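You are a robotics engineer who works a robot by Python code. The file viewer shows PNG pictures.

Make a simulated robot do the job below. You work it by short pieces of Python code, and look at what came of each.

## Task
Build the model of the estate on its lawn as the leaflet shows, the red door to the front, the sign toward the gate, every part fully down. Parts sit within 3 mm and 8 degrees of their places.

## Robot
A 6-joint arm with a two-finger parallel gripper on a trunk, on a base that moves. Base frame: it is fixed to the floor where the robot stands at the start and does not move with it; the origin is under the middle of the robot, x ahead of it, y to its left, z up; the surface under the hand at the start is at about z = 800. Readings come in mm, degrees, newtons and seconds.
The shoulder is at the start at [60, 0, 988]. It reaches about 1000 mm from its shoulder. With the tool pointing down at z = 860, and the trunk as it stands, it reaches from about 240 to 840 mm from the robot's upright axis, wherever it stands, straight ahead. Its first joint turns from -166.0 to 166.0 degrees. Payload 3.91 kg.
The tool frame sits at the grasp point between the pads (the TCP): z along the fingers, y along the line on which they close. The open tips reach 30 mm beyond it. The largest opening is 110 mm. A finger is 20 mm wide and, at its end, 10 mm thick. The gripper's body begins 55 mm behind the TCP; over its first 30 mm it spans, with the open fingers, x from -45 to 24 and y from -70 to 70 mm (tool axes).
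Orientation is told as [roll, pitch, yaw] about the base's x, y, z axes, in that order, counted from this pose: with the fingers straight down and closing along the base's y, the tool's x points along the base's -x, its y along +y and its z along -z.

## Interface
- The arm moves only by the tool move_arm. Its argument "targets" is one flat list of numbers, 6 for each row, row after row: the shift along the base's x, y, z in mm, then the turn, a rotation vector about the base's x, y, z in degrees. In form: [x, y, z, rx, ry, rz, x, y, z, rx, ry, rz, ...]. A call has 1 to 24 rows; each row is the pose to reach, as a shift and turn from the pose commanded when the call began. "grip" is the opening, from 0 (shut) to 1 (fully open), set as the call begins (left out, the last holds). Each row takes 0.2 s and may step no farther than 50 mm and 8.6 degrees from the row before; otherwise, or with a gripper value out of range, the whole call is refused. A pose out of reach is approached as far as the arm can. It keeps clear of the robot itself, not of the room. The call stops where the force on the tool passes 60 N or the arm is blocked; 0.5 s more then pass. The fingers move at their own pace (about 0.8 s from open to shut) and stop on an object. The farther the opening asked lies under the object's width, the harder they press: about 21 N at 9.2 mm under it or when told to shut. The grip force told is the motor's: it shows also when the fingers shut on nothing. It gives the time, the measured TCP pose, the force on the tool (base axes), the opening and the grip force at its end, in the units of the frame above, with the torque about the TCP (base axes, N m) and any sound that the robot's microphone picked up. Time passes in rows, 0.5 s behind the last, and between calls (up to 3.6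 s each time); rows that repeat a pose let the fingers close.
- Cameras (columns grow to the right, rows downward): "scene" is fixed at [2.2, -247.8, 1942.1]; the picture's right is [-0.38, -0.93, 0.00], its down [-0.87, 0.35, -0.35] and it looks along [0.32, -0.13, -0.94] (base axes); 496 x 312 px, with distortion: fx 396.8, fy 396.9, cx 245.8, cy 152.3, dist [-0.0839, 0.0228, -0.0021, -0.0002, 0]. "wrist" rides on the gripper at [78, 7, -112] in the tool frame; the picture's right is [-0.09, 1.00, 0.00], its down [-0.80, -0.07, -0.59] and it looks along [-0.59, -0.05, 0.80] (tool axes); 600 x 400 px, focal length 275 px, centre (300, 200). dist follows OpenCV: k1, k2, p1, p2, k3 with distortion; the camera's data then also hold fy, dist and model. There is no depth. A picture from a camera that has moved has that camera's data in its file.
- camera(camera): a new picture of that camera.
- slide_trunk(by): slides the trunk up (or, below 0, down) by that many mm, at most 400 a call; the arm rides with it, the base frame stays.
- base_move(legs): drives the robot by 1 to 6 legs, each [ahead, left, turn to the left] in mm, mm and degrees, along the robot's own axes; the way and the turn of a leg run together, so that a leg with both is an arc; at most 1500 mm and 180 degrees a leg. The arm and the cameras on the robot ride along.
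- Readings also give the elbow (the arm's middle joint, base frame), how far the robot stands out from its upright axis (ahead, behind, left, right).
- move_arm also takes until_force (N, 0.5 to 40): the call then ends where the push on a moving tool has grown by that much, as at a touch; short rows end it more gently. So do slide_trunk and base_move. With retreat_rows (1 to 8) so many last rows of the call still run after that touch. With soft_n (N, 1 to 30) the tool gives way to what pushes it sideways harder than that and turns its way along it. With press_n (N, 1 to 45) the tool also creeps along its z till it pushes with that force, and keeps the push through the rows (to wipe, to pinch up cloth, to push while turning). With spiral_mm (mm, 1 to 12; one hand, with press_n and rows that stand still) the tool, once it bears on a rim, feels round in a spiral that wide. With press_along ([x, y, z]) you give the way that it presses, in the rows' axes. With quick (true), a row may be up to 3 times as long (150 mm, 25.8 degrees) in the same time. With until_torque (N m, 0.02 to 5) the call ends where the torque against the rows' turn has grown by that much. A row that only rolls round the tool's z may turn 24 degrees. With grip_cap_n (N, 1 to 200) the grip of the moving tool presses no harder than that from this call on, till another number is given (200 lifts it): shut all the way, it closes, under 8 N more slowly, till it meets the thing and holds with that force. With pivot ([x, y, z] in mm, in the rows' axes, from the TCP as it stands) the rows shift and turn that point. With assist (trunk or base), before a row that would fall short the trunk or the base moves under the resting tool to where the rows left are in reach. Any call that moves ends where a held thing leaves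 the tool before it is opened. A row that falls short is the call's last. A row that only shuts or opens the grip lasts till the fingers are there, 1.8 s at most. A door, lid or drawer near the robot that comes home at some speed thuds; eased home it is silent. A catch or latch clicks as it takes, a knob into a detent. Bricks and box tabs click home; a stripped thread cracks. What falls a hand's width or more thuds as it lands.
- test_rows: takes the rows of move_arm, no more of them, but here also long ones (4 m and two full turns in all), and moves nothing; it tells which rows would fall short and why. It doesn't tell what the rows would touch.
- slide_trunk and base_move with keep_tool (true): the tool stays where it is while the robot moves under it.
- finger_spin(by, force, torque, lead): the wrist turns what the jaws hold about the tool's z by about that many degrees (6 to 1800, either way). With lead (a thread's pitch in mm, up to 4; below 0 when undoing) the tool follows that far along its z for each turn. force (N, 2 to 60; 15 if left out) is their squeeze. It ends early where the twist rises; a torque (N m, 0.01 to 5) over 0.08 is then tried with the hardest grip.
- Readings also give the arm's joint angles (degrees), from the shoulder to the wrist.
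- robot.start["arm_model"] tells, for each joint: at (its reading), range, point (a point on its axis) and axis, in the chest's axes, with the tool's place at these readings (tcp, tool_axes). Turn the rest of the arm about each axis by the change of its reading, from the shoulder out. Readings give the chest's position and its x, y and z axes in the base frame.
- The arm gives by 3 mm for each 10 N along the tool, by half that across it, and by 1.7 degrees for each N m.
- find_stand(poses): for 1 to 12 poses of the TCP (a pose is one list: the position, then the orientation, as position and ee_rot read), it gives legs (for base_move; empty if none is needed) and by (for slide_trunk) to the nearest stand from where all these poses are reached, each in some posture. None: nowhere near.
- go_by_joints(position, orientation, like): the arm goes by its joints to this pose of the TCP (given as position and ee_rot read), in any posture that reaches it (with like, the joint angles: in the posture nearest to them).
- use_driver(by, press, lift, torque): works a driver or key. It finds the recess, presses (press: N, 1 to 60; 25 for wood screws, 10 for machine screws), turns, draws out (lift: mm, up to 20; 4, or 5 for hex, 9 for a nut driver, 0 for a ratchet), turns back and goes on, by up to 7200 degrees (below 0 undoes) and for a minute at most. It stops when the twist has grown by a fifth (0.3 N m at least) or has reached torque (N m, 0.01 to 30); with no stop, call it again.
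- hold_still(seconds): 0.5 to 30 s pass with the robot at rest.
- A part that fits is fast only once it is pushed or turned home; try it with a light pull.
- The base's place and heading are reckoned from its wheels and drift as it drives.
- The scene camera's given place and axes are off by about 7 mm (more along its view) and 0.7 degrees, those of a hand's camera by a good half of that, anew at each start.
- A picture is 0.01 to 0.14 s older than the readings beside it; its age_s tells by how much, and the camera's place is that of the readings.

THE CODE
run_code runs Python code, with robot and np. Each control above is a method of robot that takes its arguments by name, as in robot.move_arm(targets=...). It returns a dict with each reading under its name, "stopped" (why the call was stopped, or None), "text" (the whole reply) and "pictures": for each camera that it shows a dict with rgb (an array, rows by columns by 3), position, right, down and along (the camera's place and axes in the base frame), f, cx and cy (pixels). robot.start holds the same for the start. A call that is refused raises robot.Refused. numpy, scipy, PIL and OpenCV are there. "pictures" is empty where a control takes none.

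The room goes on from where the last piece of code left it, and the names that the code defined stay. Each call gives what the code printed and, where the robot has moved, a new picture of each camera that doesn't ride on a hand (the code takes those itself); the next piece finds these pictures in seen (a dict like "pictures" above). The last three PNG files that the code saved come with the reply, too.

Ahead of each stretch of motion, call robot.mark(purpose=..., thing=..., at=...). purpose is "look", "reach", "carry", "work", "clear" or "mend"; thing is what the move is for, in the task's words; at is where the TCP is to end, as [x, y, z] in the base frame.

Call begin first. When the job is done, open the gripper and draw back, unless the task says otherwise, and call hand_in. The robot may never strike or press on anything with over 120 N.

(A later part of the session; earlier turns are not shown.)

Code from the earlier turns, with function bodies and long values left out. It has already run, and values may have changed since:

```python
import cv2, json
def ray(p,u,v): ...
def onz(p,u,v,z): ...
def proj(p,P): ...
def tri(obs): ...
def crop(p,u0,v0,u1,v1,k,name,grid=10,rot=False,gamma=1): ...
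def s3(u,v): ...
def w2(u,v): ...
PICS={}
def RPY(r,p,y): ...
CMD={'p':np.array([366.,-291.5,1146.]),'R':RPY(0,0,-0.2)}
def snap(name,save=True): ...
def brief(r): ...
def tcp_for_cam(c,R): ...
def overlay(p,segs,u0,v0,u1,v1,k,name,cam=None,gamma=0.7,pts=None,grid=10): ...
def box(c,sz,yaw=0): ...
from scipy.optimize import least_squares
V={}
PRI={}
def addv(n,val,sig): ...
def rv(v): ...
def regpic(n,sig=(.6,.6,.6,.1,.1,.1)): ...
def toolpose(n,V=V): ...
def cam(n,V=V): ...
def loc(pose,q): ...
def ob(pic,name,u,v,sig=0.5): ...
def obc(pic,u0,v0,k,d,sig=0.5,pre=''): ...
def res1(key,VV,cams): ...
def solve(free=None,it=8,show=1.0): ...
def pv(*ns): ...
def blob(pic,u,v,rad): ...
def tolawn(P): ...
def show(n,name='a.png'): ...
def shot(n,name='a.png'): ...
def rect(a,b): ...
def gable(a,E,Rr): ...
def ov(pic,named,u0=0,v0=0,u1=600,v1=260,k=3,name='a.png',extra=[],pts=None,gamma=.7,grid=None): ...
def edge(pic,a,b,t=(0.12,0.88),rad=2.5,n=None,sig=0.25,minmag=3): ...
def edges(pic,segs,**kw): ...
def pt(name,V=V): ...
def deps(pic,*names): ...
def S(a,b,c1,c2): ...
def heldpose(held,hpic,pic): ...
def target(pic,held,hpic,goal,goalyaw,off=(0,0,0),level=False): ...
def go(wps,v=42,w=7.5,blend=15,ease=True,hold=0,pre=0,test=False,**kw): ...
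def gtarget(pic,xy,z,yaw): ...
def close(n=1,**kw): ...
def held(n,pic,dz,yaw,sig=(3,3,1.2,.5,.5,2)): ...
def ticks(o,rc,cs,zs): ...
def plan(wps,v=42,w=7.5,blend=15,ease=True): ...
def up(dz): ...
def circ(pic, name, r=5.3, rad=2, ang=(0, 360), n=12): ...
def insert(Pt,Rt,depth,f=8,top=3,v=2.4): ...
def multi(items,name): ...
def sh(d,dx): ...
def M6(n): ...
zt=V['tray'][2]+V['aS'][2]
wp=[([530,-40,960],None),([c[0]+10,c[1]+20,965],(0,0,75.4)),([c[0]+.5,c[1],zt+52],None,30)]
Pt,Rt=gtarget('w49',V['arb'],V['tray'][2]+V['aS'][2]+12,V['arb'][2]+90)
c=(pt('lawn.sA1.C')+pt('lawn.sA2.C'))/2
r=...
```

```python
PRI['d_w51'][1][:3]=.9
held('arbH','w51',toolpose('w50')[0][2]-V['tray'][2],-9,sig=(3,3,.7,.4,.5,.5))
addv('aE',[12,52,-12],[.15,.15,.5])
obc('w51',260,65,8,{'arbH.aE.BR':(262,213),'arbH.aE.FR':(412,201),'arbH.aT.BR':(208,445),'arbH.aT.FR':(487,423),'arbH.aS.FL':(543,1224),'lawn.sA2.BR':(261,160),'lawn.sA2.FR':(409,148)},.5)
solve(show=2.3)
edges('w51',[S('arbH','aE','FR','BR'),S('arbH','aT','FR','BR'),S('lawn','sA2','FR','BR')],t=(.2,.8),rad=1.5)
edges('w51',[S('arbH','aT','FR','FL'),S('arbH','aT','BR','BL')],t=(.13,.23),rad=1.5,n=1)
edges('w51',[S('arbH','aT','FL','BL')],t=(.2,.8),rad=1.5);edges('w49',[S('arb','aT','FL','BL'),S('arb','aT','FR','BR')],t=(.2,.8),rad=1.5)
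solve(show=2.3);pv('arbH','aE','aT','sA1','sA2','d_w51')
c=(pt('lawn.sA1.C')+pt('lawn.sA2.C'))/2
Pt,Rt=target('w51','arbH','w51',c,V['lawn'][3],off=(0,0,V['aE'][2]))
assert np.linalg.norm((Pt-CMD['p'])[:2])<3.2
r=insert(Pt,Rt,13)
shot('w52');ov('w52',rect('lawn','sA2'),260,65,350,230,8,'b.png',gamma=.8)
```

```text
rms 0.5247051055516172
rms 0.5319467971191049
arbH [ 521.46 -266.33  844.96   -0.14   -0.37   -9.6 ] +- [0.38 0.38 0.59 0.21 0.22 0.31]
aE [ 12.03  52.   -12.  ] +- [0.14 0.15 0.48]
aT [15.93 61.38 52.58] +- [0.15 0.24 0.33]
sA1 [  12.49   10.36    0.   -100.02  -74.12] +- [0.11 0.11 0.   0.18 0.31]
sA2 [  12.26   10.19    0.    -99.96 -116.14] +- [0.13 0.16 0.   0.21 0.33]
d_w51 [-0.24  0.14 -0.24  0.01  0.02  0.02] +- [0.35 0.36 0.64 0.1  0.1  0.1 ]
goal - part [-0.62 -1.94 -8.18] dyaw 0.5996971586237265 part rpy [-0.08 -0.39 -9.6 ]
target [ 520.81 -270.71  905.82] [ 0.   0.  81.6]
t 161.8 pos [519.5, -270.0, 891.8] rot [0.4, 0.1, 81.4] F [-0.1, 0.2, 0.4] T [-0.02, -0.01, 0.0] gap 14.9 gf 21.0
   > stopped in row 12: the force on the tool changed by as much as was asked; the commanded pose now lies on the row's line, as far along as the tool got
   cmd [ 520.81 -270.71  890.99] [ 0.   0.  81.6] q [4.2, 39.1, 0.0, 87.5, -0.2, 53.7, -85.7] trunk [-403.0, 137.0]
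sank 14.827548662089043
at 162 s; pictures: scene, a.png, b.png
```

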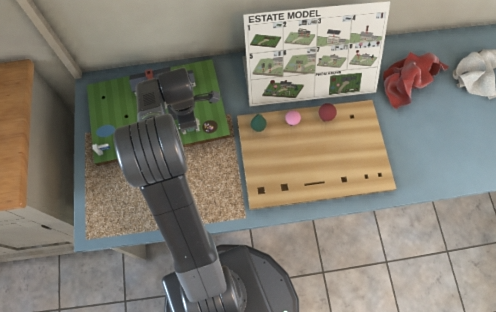

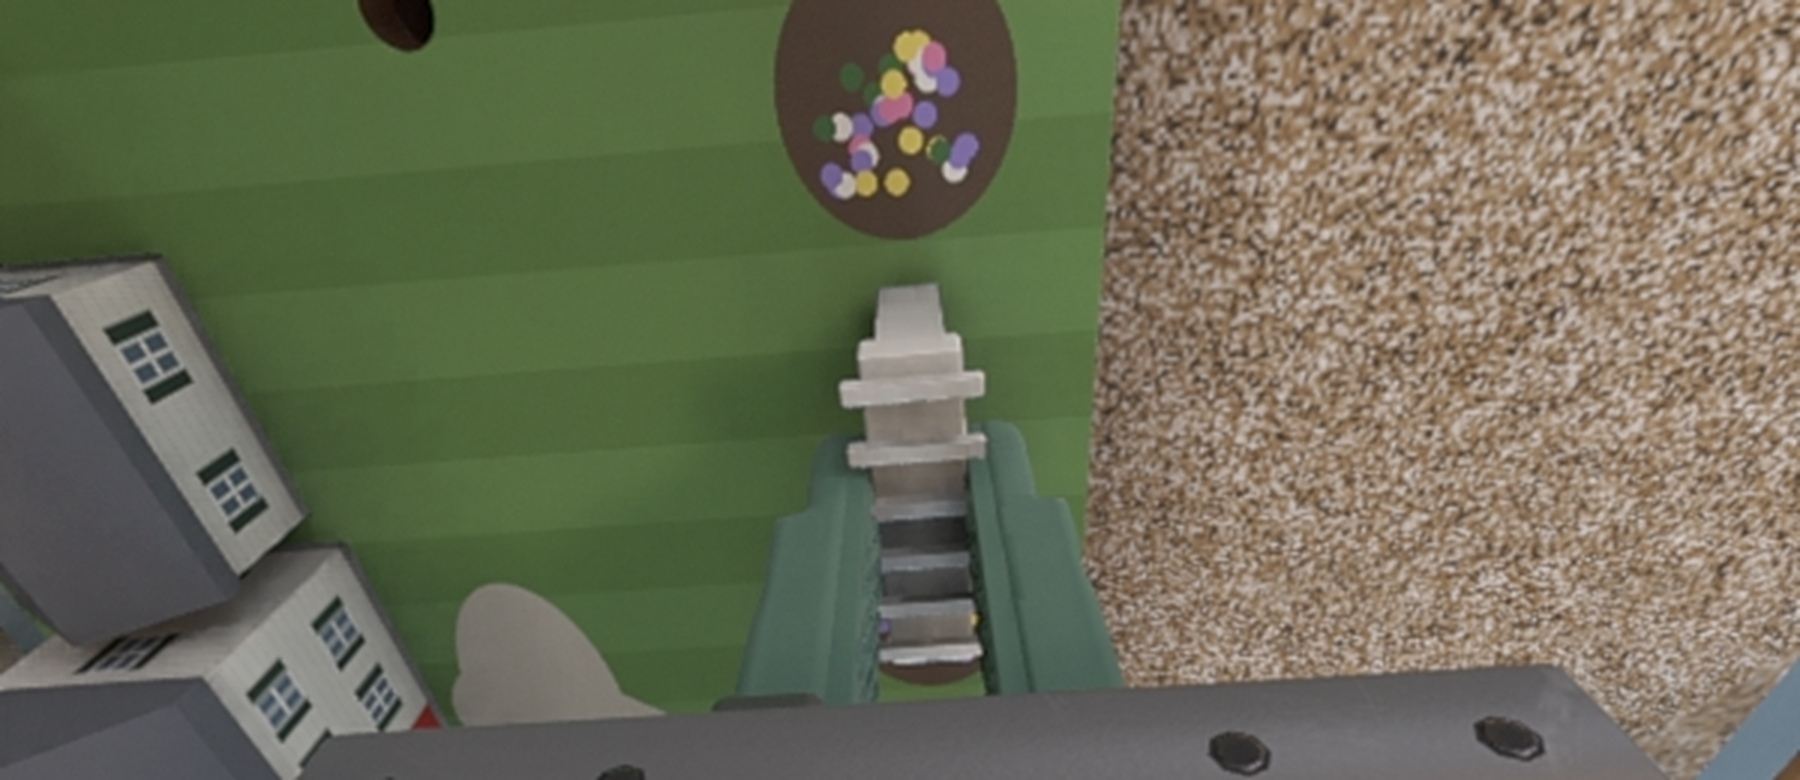

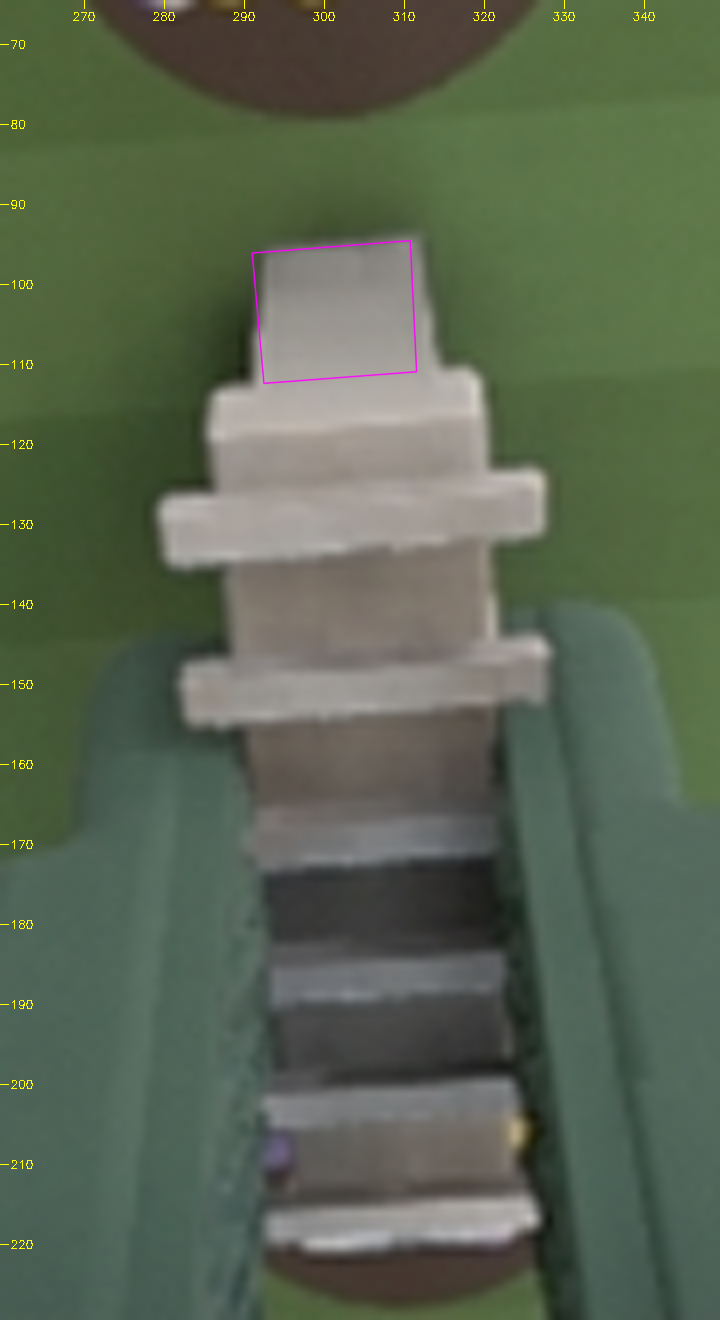

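```python
robot.mark(purpose='clear',thing='the arbour',at=[521,-271,945])
r=go([(up(54),None)],grip=62/110,pre=1,v=30)
shot('w53')
def cmask(pic,kind):
    im=cv2.GaussianBlur(PICS[pic]['rgb'].astype(np.float32),(0,0),.6);R_,G_,B_=im[...,0],im[...,1],im[...,2]
    if kind=='red': m=(R_>1.5*G_)&(B_>.9*G_)&(R_>45)&(R_<150)
    if kind=='pink': m=(R_>1.18*G_)&(B_>1.04*G_)&(R_>120)&(G_>75)
    if kind=='fir': m=(G_>1.3*R_)&(B_>1.0*R_)&(G_<80)&(G_>25)
    return cv2.morphologyEx(m.astype(np.uint8),cv2.MORPH_OPEN,np.ones((3,3),np.uint8))
def sil(c,C,rad,n=48,M=np.eye(3)):
    Sx=np.array([rad[0],rad[0],rad[1]]);o=M.T@(c['position']-C)/Sx;d=np.linalg.norm(o);e=o/d
    a=np.cross(e,[0.3,.2,1]);a/=np.linalg.norm(a);b=np.cross(e,a);t=np.arange(n)*2*np.pi/n
    return C+((e/d+np.sqrt(1-1/d**2)*(np.outer(np.cos(t),a)+np.outer(np.sin(t),b)))*Sx)@M.T
def contour(pic,kind,near):
    m=cmask(pic,kind);n,lab=cv2.connectedComponents(m)
    yy,xx=np.nonzero(m);j=np.argmin((xx-near[0])**2+(yy-near[1])**2);m=(lab==lab[yy[j],xx[j]]).astype(np.uint8)
    cs=max(cv2.findContours(m,cv2.RETR_EXTERNAL,cv2.CHAIN_APPROX_NONE)[0],key=len)[:,0].astype(float)
    ok=(cs[:,0]>1)&(cs[:,0]<598)&(cs[:,1]>1)&(cs[:,1]<243-(cs[:,0]-130)*.058-4)
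    return cs[ok]
def rays(c,uv):
    d=((uv[:,0]-c['cx'])/c['f'])[:,None]*c['right']+((uv[:,1]-c['cy'])/c['f'])[:,None]*c['down']+c['along'];return d
def eres(c,uv,C,rad):
    Sx=np.array([rad[0],rad[0],rad[1]]);o=(c['position']-C)/Sx;d=rays(c,uv)/Sx;d/=np.linalg.norm(d,axis=1)[:,None]
    return (np.linalg.norm(np.cross(o,d),axis=1)-1)*rad[0]*c['f']/np.linalg.norm(c['position']-C)
TREE={}
for kind,C0,pics in [('red',[404,-665,875],['w1','w3','w4','w12','w44','w49']),('pink',[430,-565,865],['w1','w4','w19','w20','w34','w39'])]:
    D=[(cam(p_),contour(p_,kind,proj(cam(p_),C0)[0])) for p_ in pics]
    f=lambda x:np.concatenate([eres(c,uv,x[:3],x[3:]) for c,uv in D])
    s_=least_squares(f,C0+[22,20],loss='cauchy',f_scale=.7);TREE[kind]=s_.x
    print(kind,s_.x,[round(float(np.median(np.abs(eres(c,uv,s_.x[:3],s_.x[3:])))),2) for c,uv in D],RPY(0,0,-V['tray'][3]).apply(s_.x[:3]-V['tray'][:3]))
print(RPY(0,0,-V['tray'][3]).apply(V['sign'][:3]-V['tray'][:3]))
multi([('w3',485,130,575,200,8),('w0',45,105,110,155,9),('w1',170,112,220,160,9)],'b.png')
multi([('w4',545,105,600,190,9),('w29',540,90,600,180,9),('w39',0,180,80,245,9)],'c.png')
```

```text
t 164.1 pos [518.9, -270.3, 945.8] rot [0.0, 0.0, 81.9] F [0.2, 0.1, -0.5] T [-0.03, 0.01, -0.01] gap 61.7 gf 0.1
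   cmd [ 520.81 -270.71  944.99] [ 0.   0.  81.6] q [4.4, 34.1, 0.0, 85.0, 0.0, 60.9, -86.3] trunk [-403.0, 137.0]
red [ 401.29 -669.14  870.48   25.82   25.83] [0.47, 0.55, 0.3, 0.3, 0.48, 0.32] [ 99.84 -50.1   55.02]
pink [ 428.37 -567.69  859.9    22.67   15.46] [0.44, 0.4, 0.38, 0.33, 0.53, 0.31] [100.48  54.9   44.43]
[  99.71 -140.28   -0.14]
x offsets [   0  720 1305 1755]
x offsets [   0  495 1035 1755]
at 164 s; pictures: scene, a.png, b.png, c.png
```

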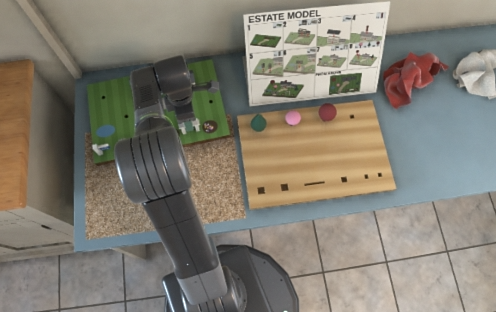

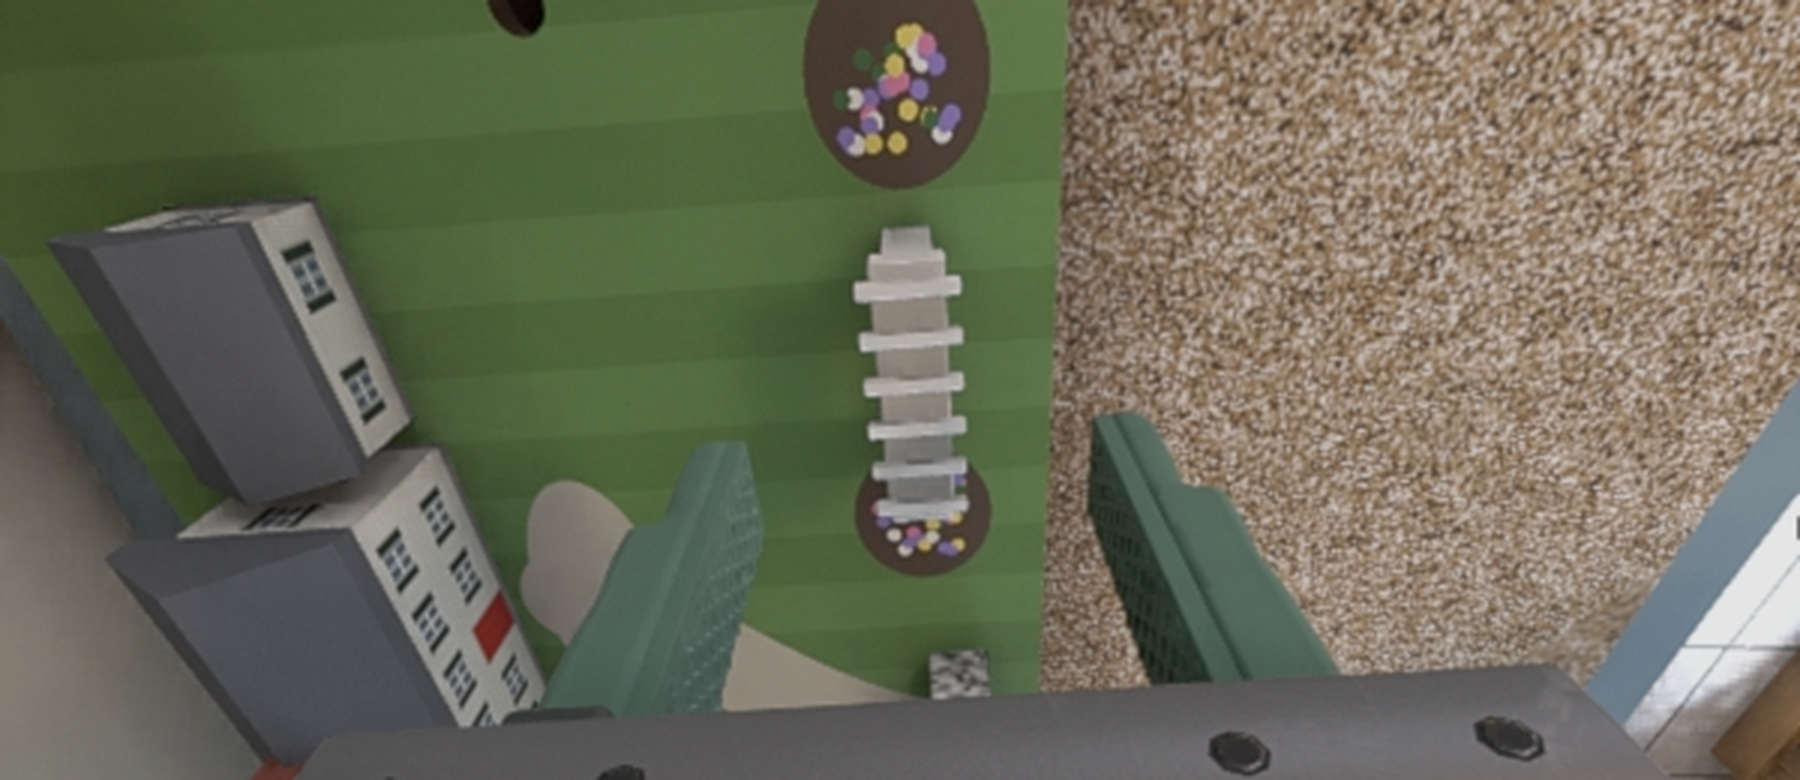

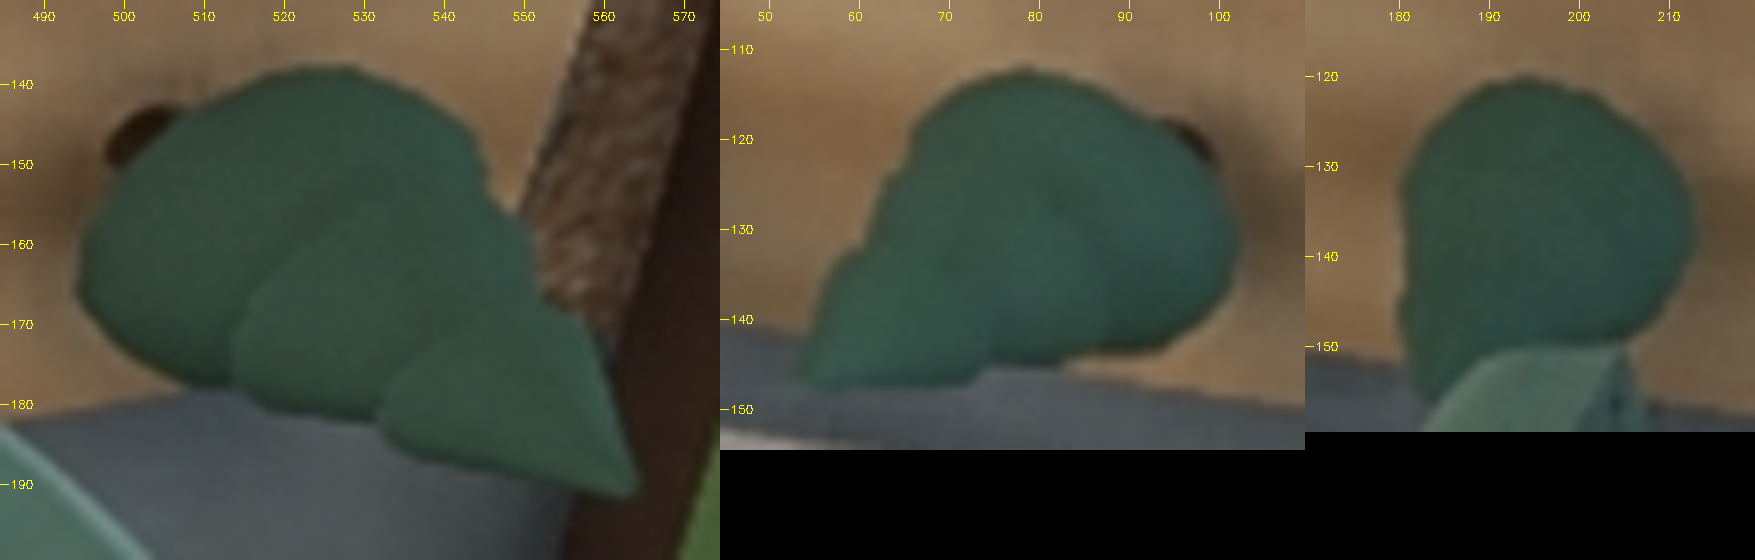

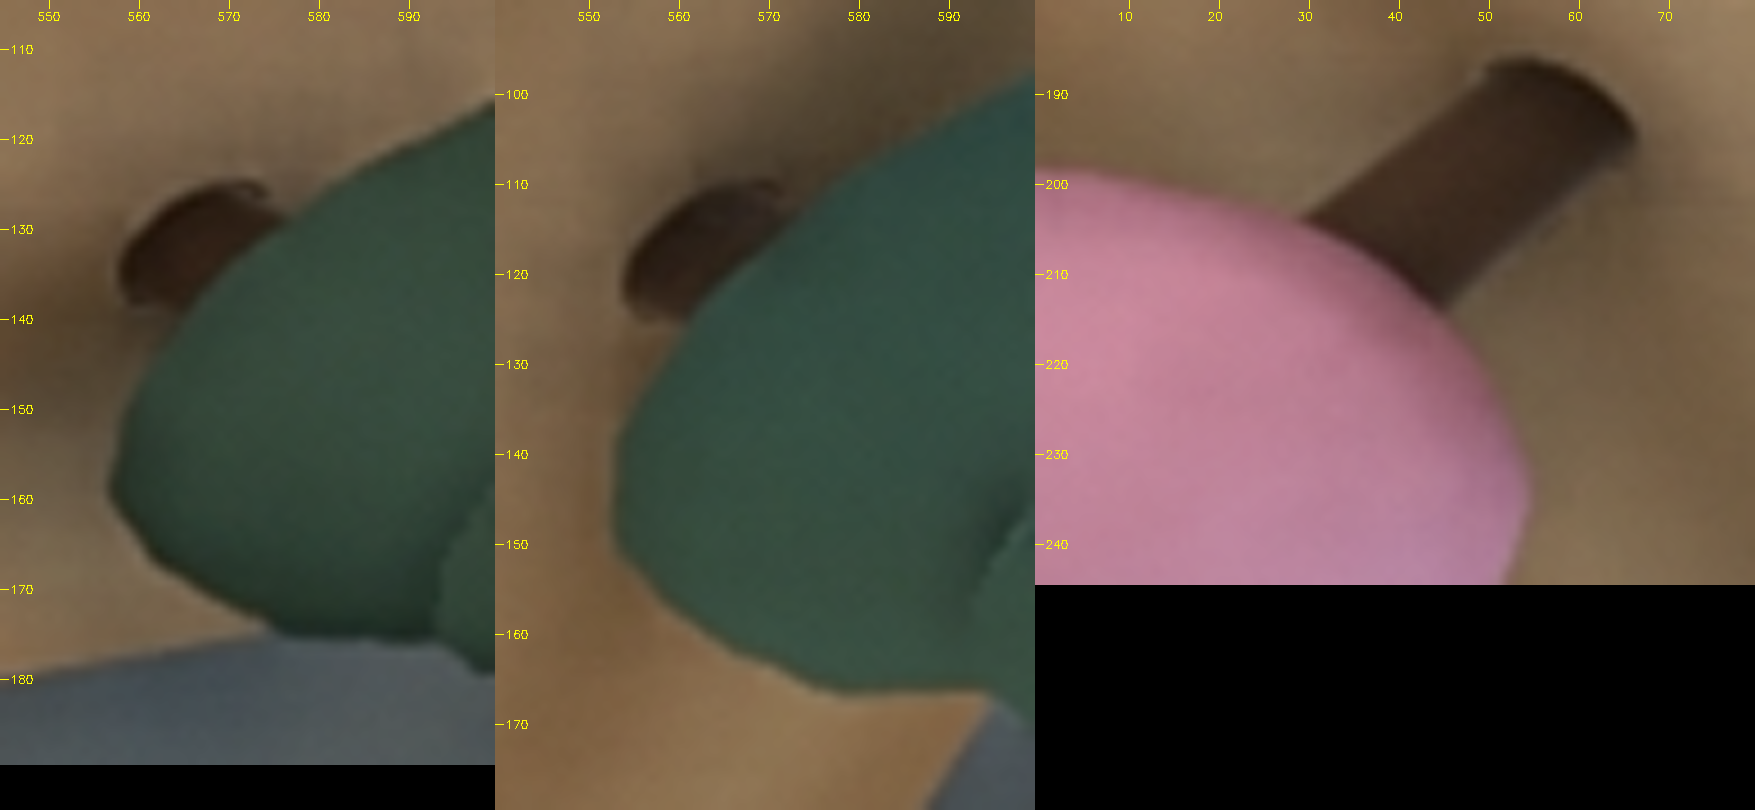

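```python
X,e=tri([(cam('w3'),485+636/8-.5,130+495/8-.5),(cam('w0'),45+(803-720)/9-.5,105+386/9-.5)]);print('fir apex',X,e,RPY(0,0,-V['tray'][3]).apply(X-V['tray'][:3]))
def cres(c,uv,C,r_):
    d=rays(c,uv);Q=c['position']+d*((C[2]-c['position'][2])/d[:,2])[:,None];return np.linalg.norm(Q[:,:2]-C[:2],axis=1)-r_
def pp(u0,v0,k,dx,l): return np.array([(u0+(x-dx+.5)/k-.5,v0+(y+.5)/k-.5) for x,y in l])
D=[(cam('w3'),pp(485,130,8,0,[(72,290),(82,235),(125,170),(190,110),(275,70),(345,65),(420,92)])),
   (cam('w0'),pp(45,105,9,720,[(1025,66),(960,85),(1090,84),(1160,125),(1215,180),(1242,240),(1228,300)])),
   (cam('w1'),pp(170,112,9,1305,[(1398,190),(1430,120),(1525,74),(1600,95),(1670,160),(1698,225)])),
   (cam('w4'),pp(545,105,9,0,[(107,485),(135,390),(200,295),(290,220),(400,148),(490,100)])),
   (cam('w29'),pp(540,90,9,495,[(610,520),(617,440),(690,320),(795,220),(900,145),(1030,72)]))]
s_=least_squares(lambda x:np.concatenate([cres(c,uv,x[:3],x[3]) for c,uv in D]),[X[0],X[1],845,23],loss='soft_l1');TREE['fir']=s_.x
print(s_.x,np.round(s_.fun,1),RPY(0,0,-V['tray'][3]).apply(s_.x[:3]-V['tray'][:3]))
c=TREE['pink']
robot.mark(purpose='reach',thing='the pink tree',at=[float(c[0]),float(c[1]),856])
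r=go([([495,-350,972],None),([c[0]+4,c[1]+12,968],(0,0,75.5)),([c[0]+.7,c[1]-.3,925],None,28)],blend=14,v=45)
shot('w54','b.png')
def ovs(pic,curves,u0,v0,u1,v1,k,name,gamma=.7):
    ov(pic,[],u0,v0,u1,v1,k,name,extra=[(q[i],q[(i+1)%len(q)]) for q in curves for i in range(len(q))],gamma=gamma)
def ring(C,r_,M=np.eye(3),n=32): t=np.arange(n)*2*np.pi/n;return np.array(C)+np.c_[r_*np.cos(t),r_*np.sin(t),0*t]@M.T
ovs('w54',[sil(cam('w54'),c[:3],c[3:]),ring([c[0],c[1],V['tray'][2]],5.5)],230,70,390,190,8,'c.png')
```

```text
fir apex [ 454.76 -465.58  912.07] [array([0. , 0.1]), array([ 0., -0.])] [100.29 160.37  96.6 ]
[ 454.85 -466.69  842.56   25.05] [-0.3 -0.2 -0.2  0.7  0.9  0.1 -0.2  0.1 -0.6 -0.4 -0.3  0.4  0.5 -0.7  1.3 -0.8  0.2  0.2 -0.2  0.4 -0.1  0.   0.4 -0.1  0.3  1.4 -0.9 -0.2 -0.4
 -0.8 -0.5  0.8] [100.65 159.31  27.1 ]
t 167.0 pos [429.8, -567.8, 926.8] rot [0.1, 0.2, 75.7] F [-1.1, -0.4, 0.7] T [-0.03, -0.01, 0.0] gap 61.7 gf 0.1
   cmd [ 429.07 -567.99  925.  ] [ 0.   0.  75.5] q [38.5, 42.8, 0.0, 73.4, -0.3, 63.8, -114.2] trunk [-403.0, 137.0]
at 167 s; pictures: scene, b.png, c.png
```

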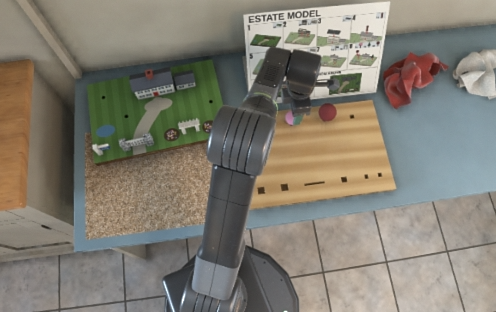

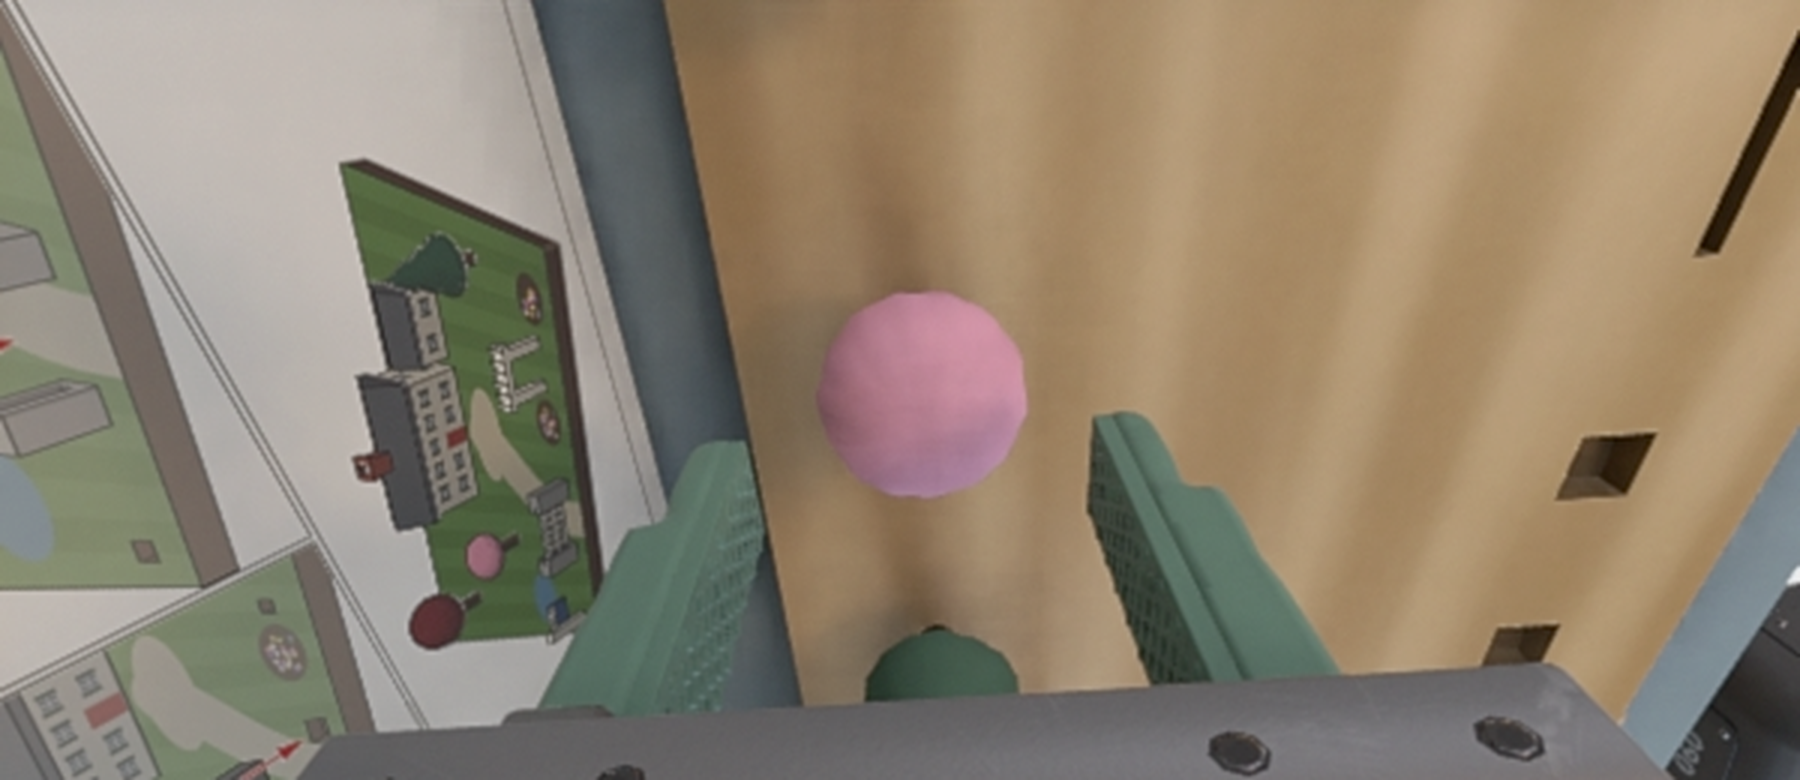

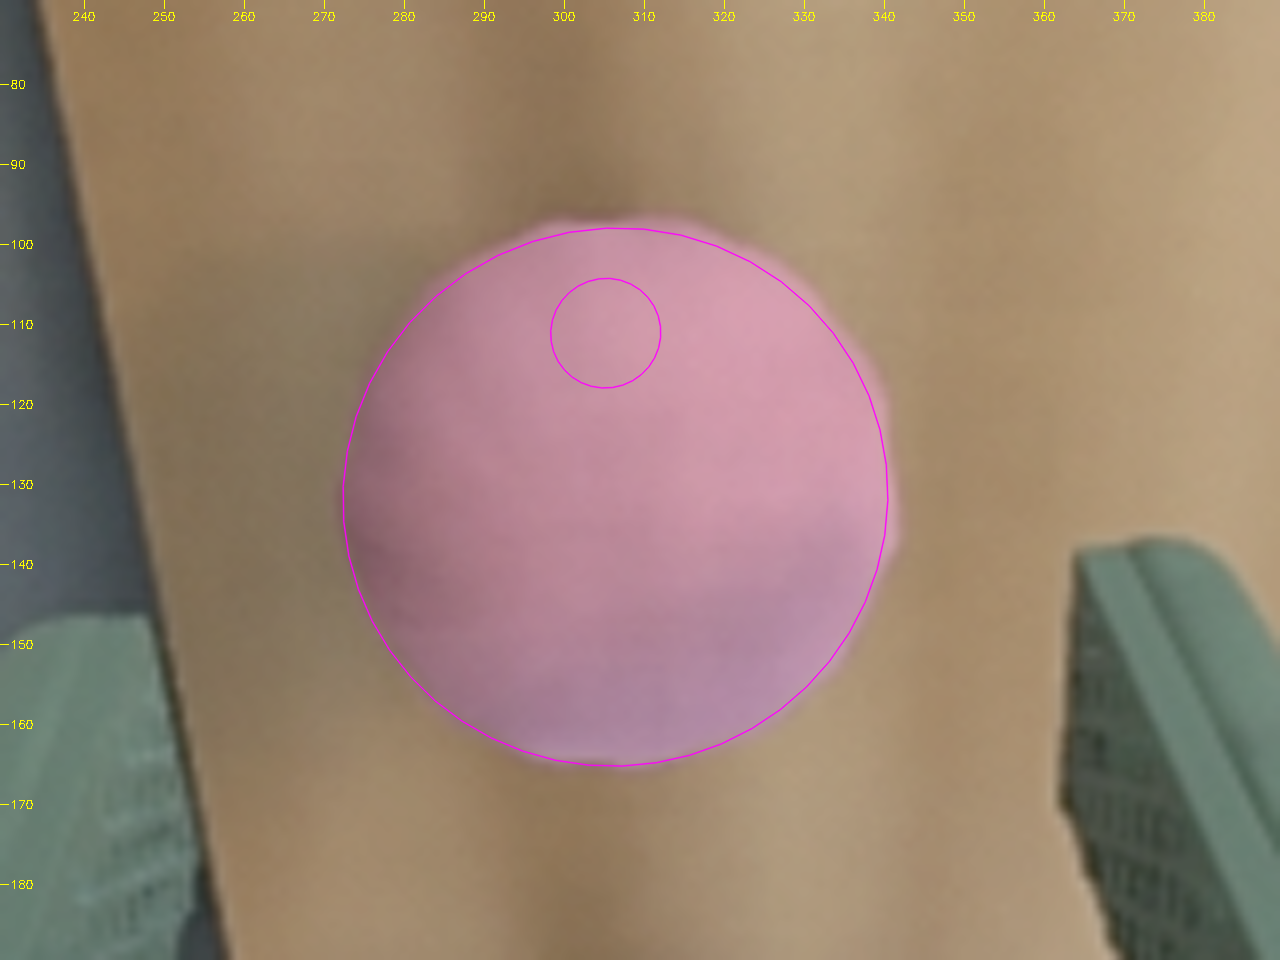

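```python
def crownfit(pic,kind,C0,zsig=.5,sel=None):
    c_=cam(pic);uv=contour(pic,kind,proj(c_,C0)[0]);rad=TREE[kind][3:]
    if sel is not None: uv=uv[sel(uv)]
    s_=least_squares(lambda x:np.r_[eres(c_,uv,x[:3],rad+x[3]),(x[2]-C0[2])/zsig*3,x[3]*3],list(C0)+[0],loss='soft_l1',f_scale=.7)
    print('crown',s_.x,'med',np.median(np.abs(s_.fun)));return s_.x[:3]
C=crownfit('w54','pink',TREE['pink'][:3])
Pt,Rt=gtarget('w54',C,854,75.5)
r=go([(Pt,None)],v=24)
assert not r['stopped'] and abs(r['ft_force'][2])<3
shot('w55','a.png')
r=close()
shot('w56','a.png')
c=TREE['pink']
for n,f in (('w55','b.png'),('w56','c.png')): ovs(n,[sil(cam(n),c[:3],c[3:]),ring([c[0],c[1],V['tray'][2]],5.5)],230,120,390,240,8,f)
```

```text
crown [ 427.27 -567.75  859.89   -0.49] med 0.6263809419703207
cmd-actual [-0.08 -0.25 -0.56] dyaw 0.10202628718202789 -> [ 427.18 -568.    853.44]
t 168.3 pos [426.6, -567.7, 853.1] rot [0.1, 0.1, 75.7] F [0.2, 0.0, 1.1] T [0.01, 0.0, -0.01] gap 61.7 gf 0.1
   cmd [ 427.18 -568.    853.44] [ 0.   0.  75.5] q [38.7, 48.8, 0.0, 76.6, -0.3, 54.7, -114.4] trunk [-403.0, 137.0]
t 169.8 pos [427.8, -567.2, 853.8] rot [0.0, 0.1, 75.7] F [-1.0, 0.7, 0.9] T [0.04, 0.06, 0.02] gap 43.9 gf 20.8
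   > mean force: [-0.03, 0.19, 0.0]
   cmd [ 427.18 -568.    853.44] [ 0.   0.  75.5] q [38.8, 48.8, 0.0, 76.6, -0.1, 54.6, -114.6] trunk [-403.0, 137.0]
at 170 s; pictures: scene, a.png, b.png, c.png
```

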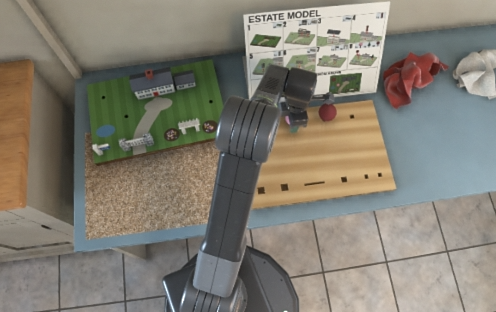

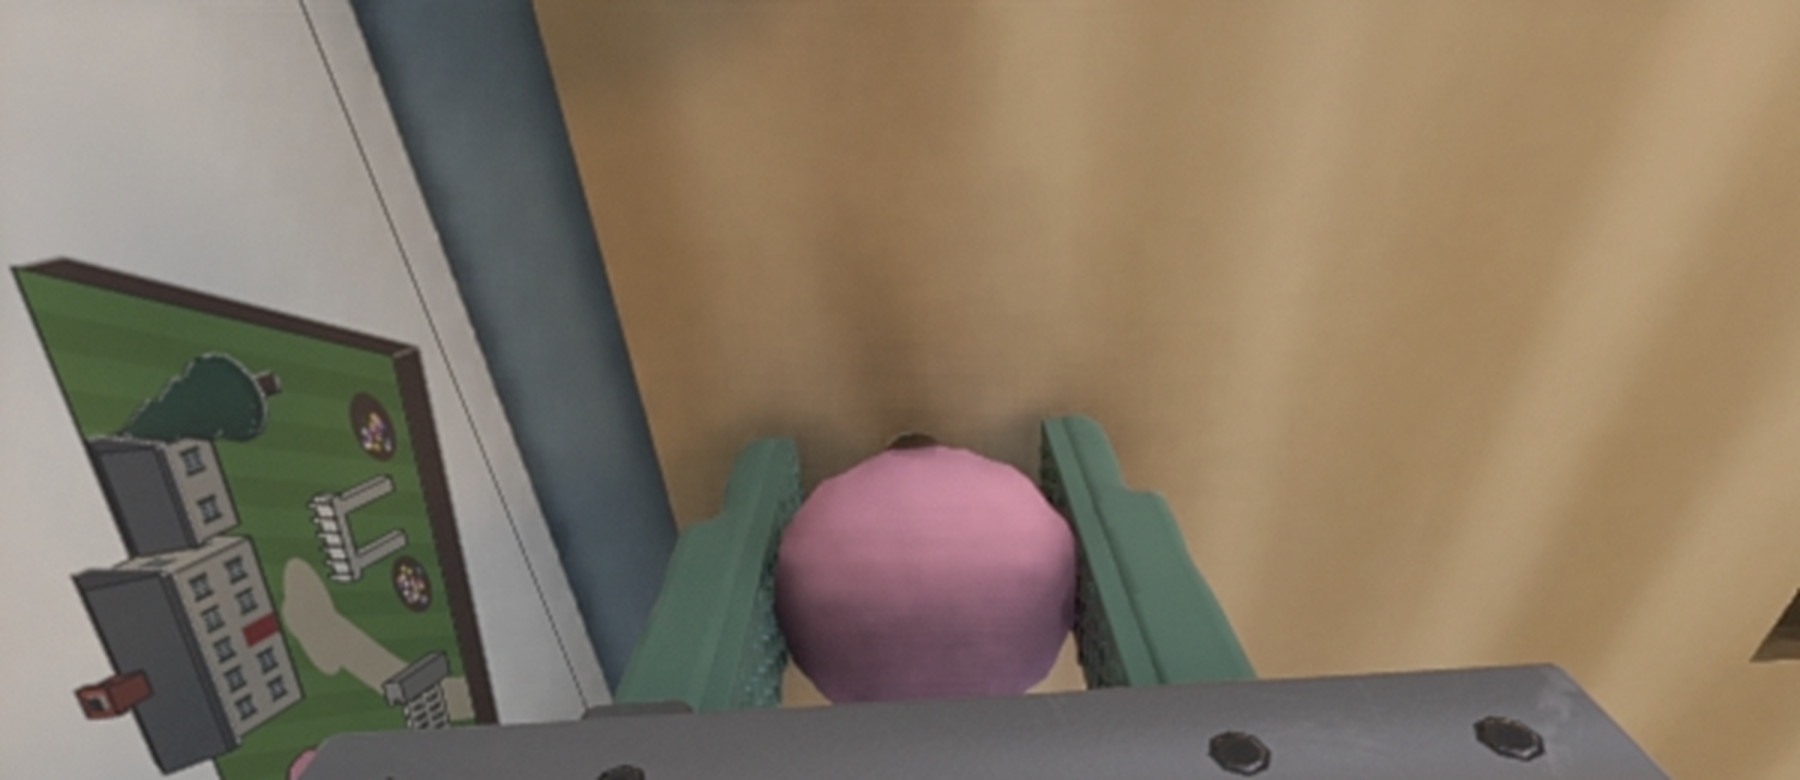

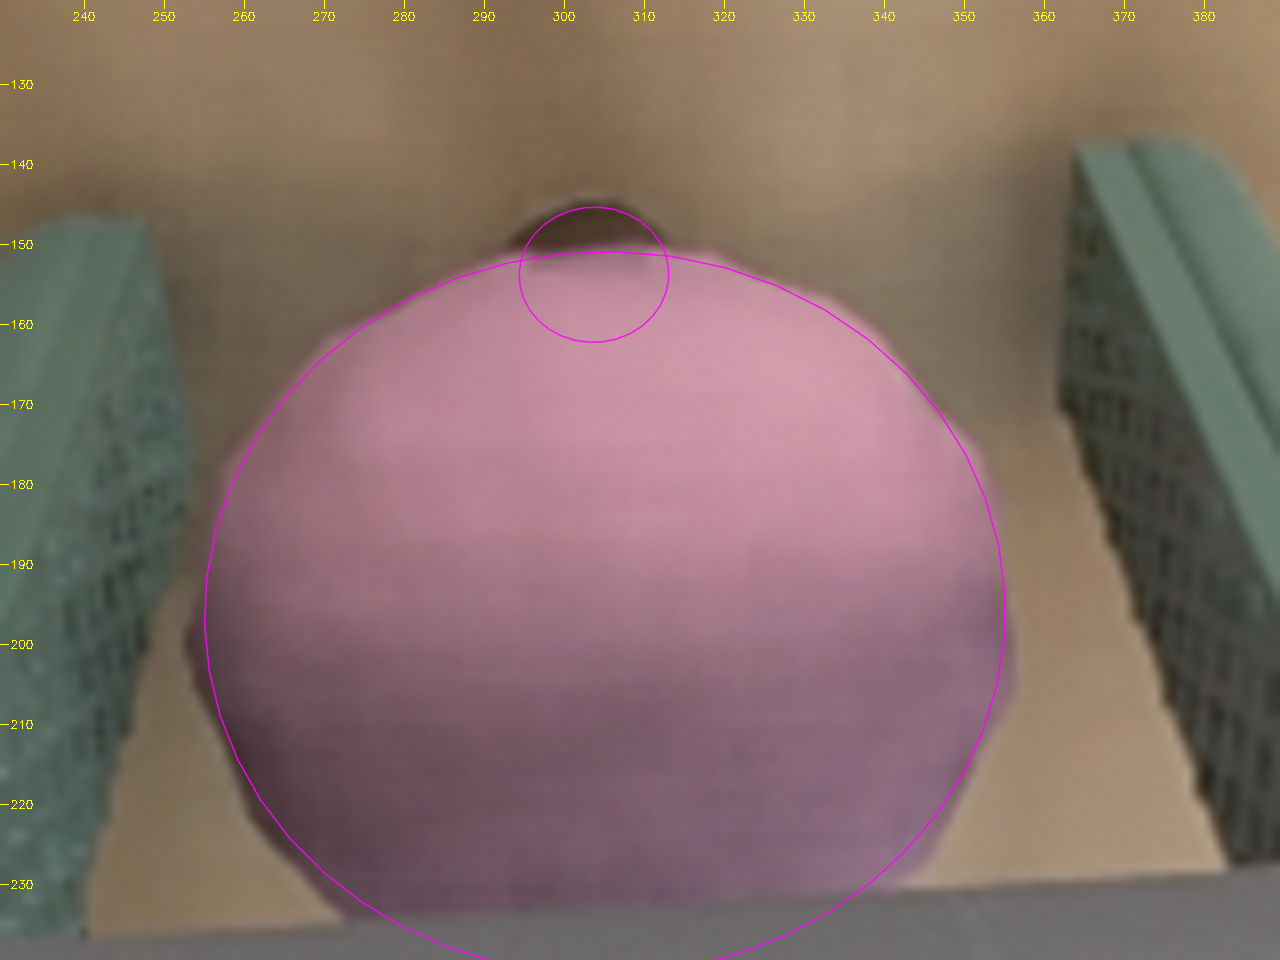

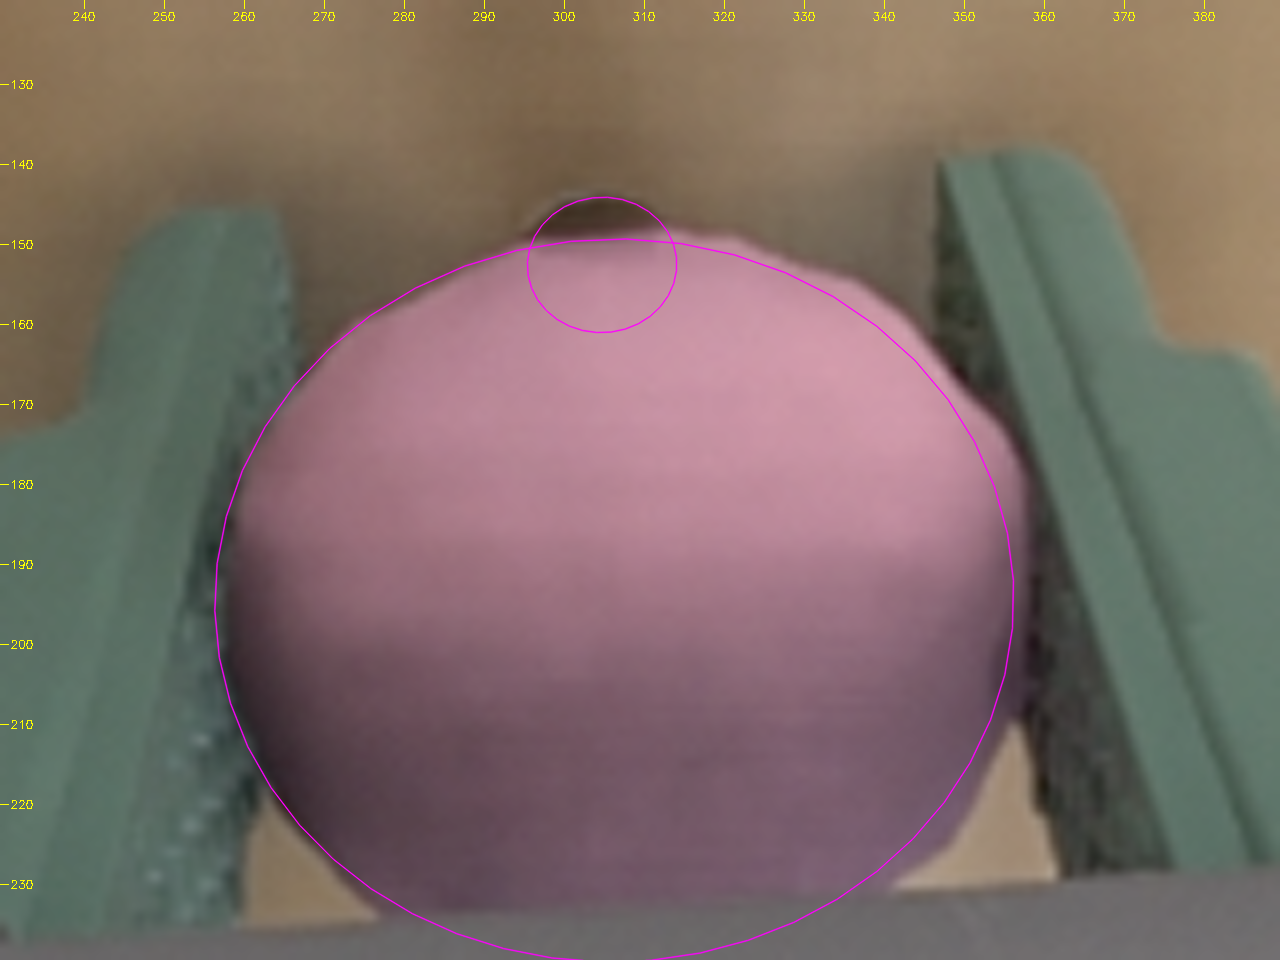

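```python
c=pt('lawn.sPink.C');print(c)
robot.mark(purpose='carry',thing='the pink tree',at=[float(c[0]),float(c[1]),863])
r=go([(up(22),None,10),(up(45),None,25)],blend=10,v=30)
shot('w57','a.png')
def tp(pic,q): P,T=toolpose(pic);return P+T@np.array(q,float)
ovs('w57',[ring(tp('w57',[0,0,50]),5.5)],230,120,390,240,8,'b.png')
```

```text
[644.68 -95.47 824.78]
t 171.2 pos [426.7, -567.3, 898.3] rot [-0.1, 0.1, 75.7] F [0.2, -0.2, -0.4] T [-0.01, 0.0, 0.02] gap 43.9 gf 20.4
   cmd [ 427.18 -568.    898.44] [ 0.   0.  75.5] q [38.7, 44.8, 0.0, 75.2, -0.1, 59.9, -114.6] trunk [-403.0, 137.0]
at 171 s; pictures: scene, a.png, b.png
```

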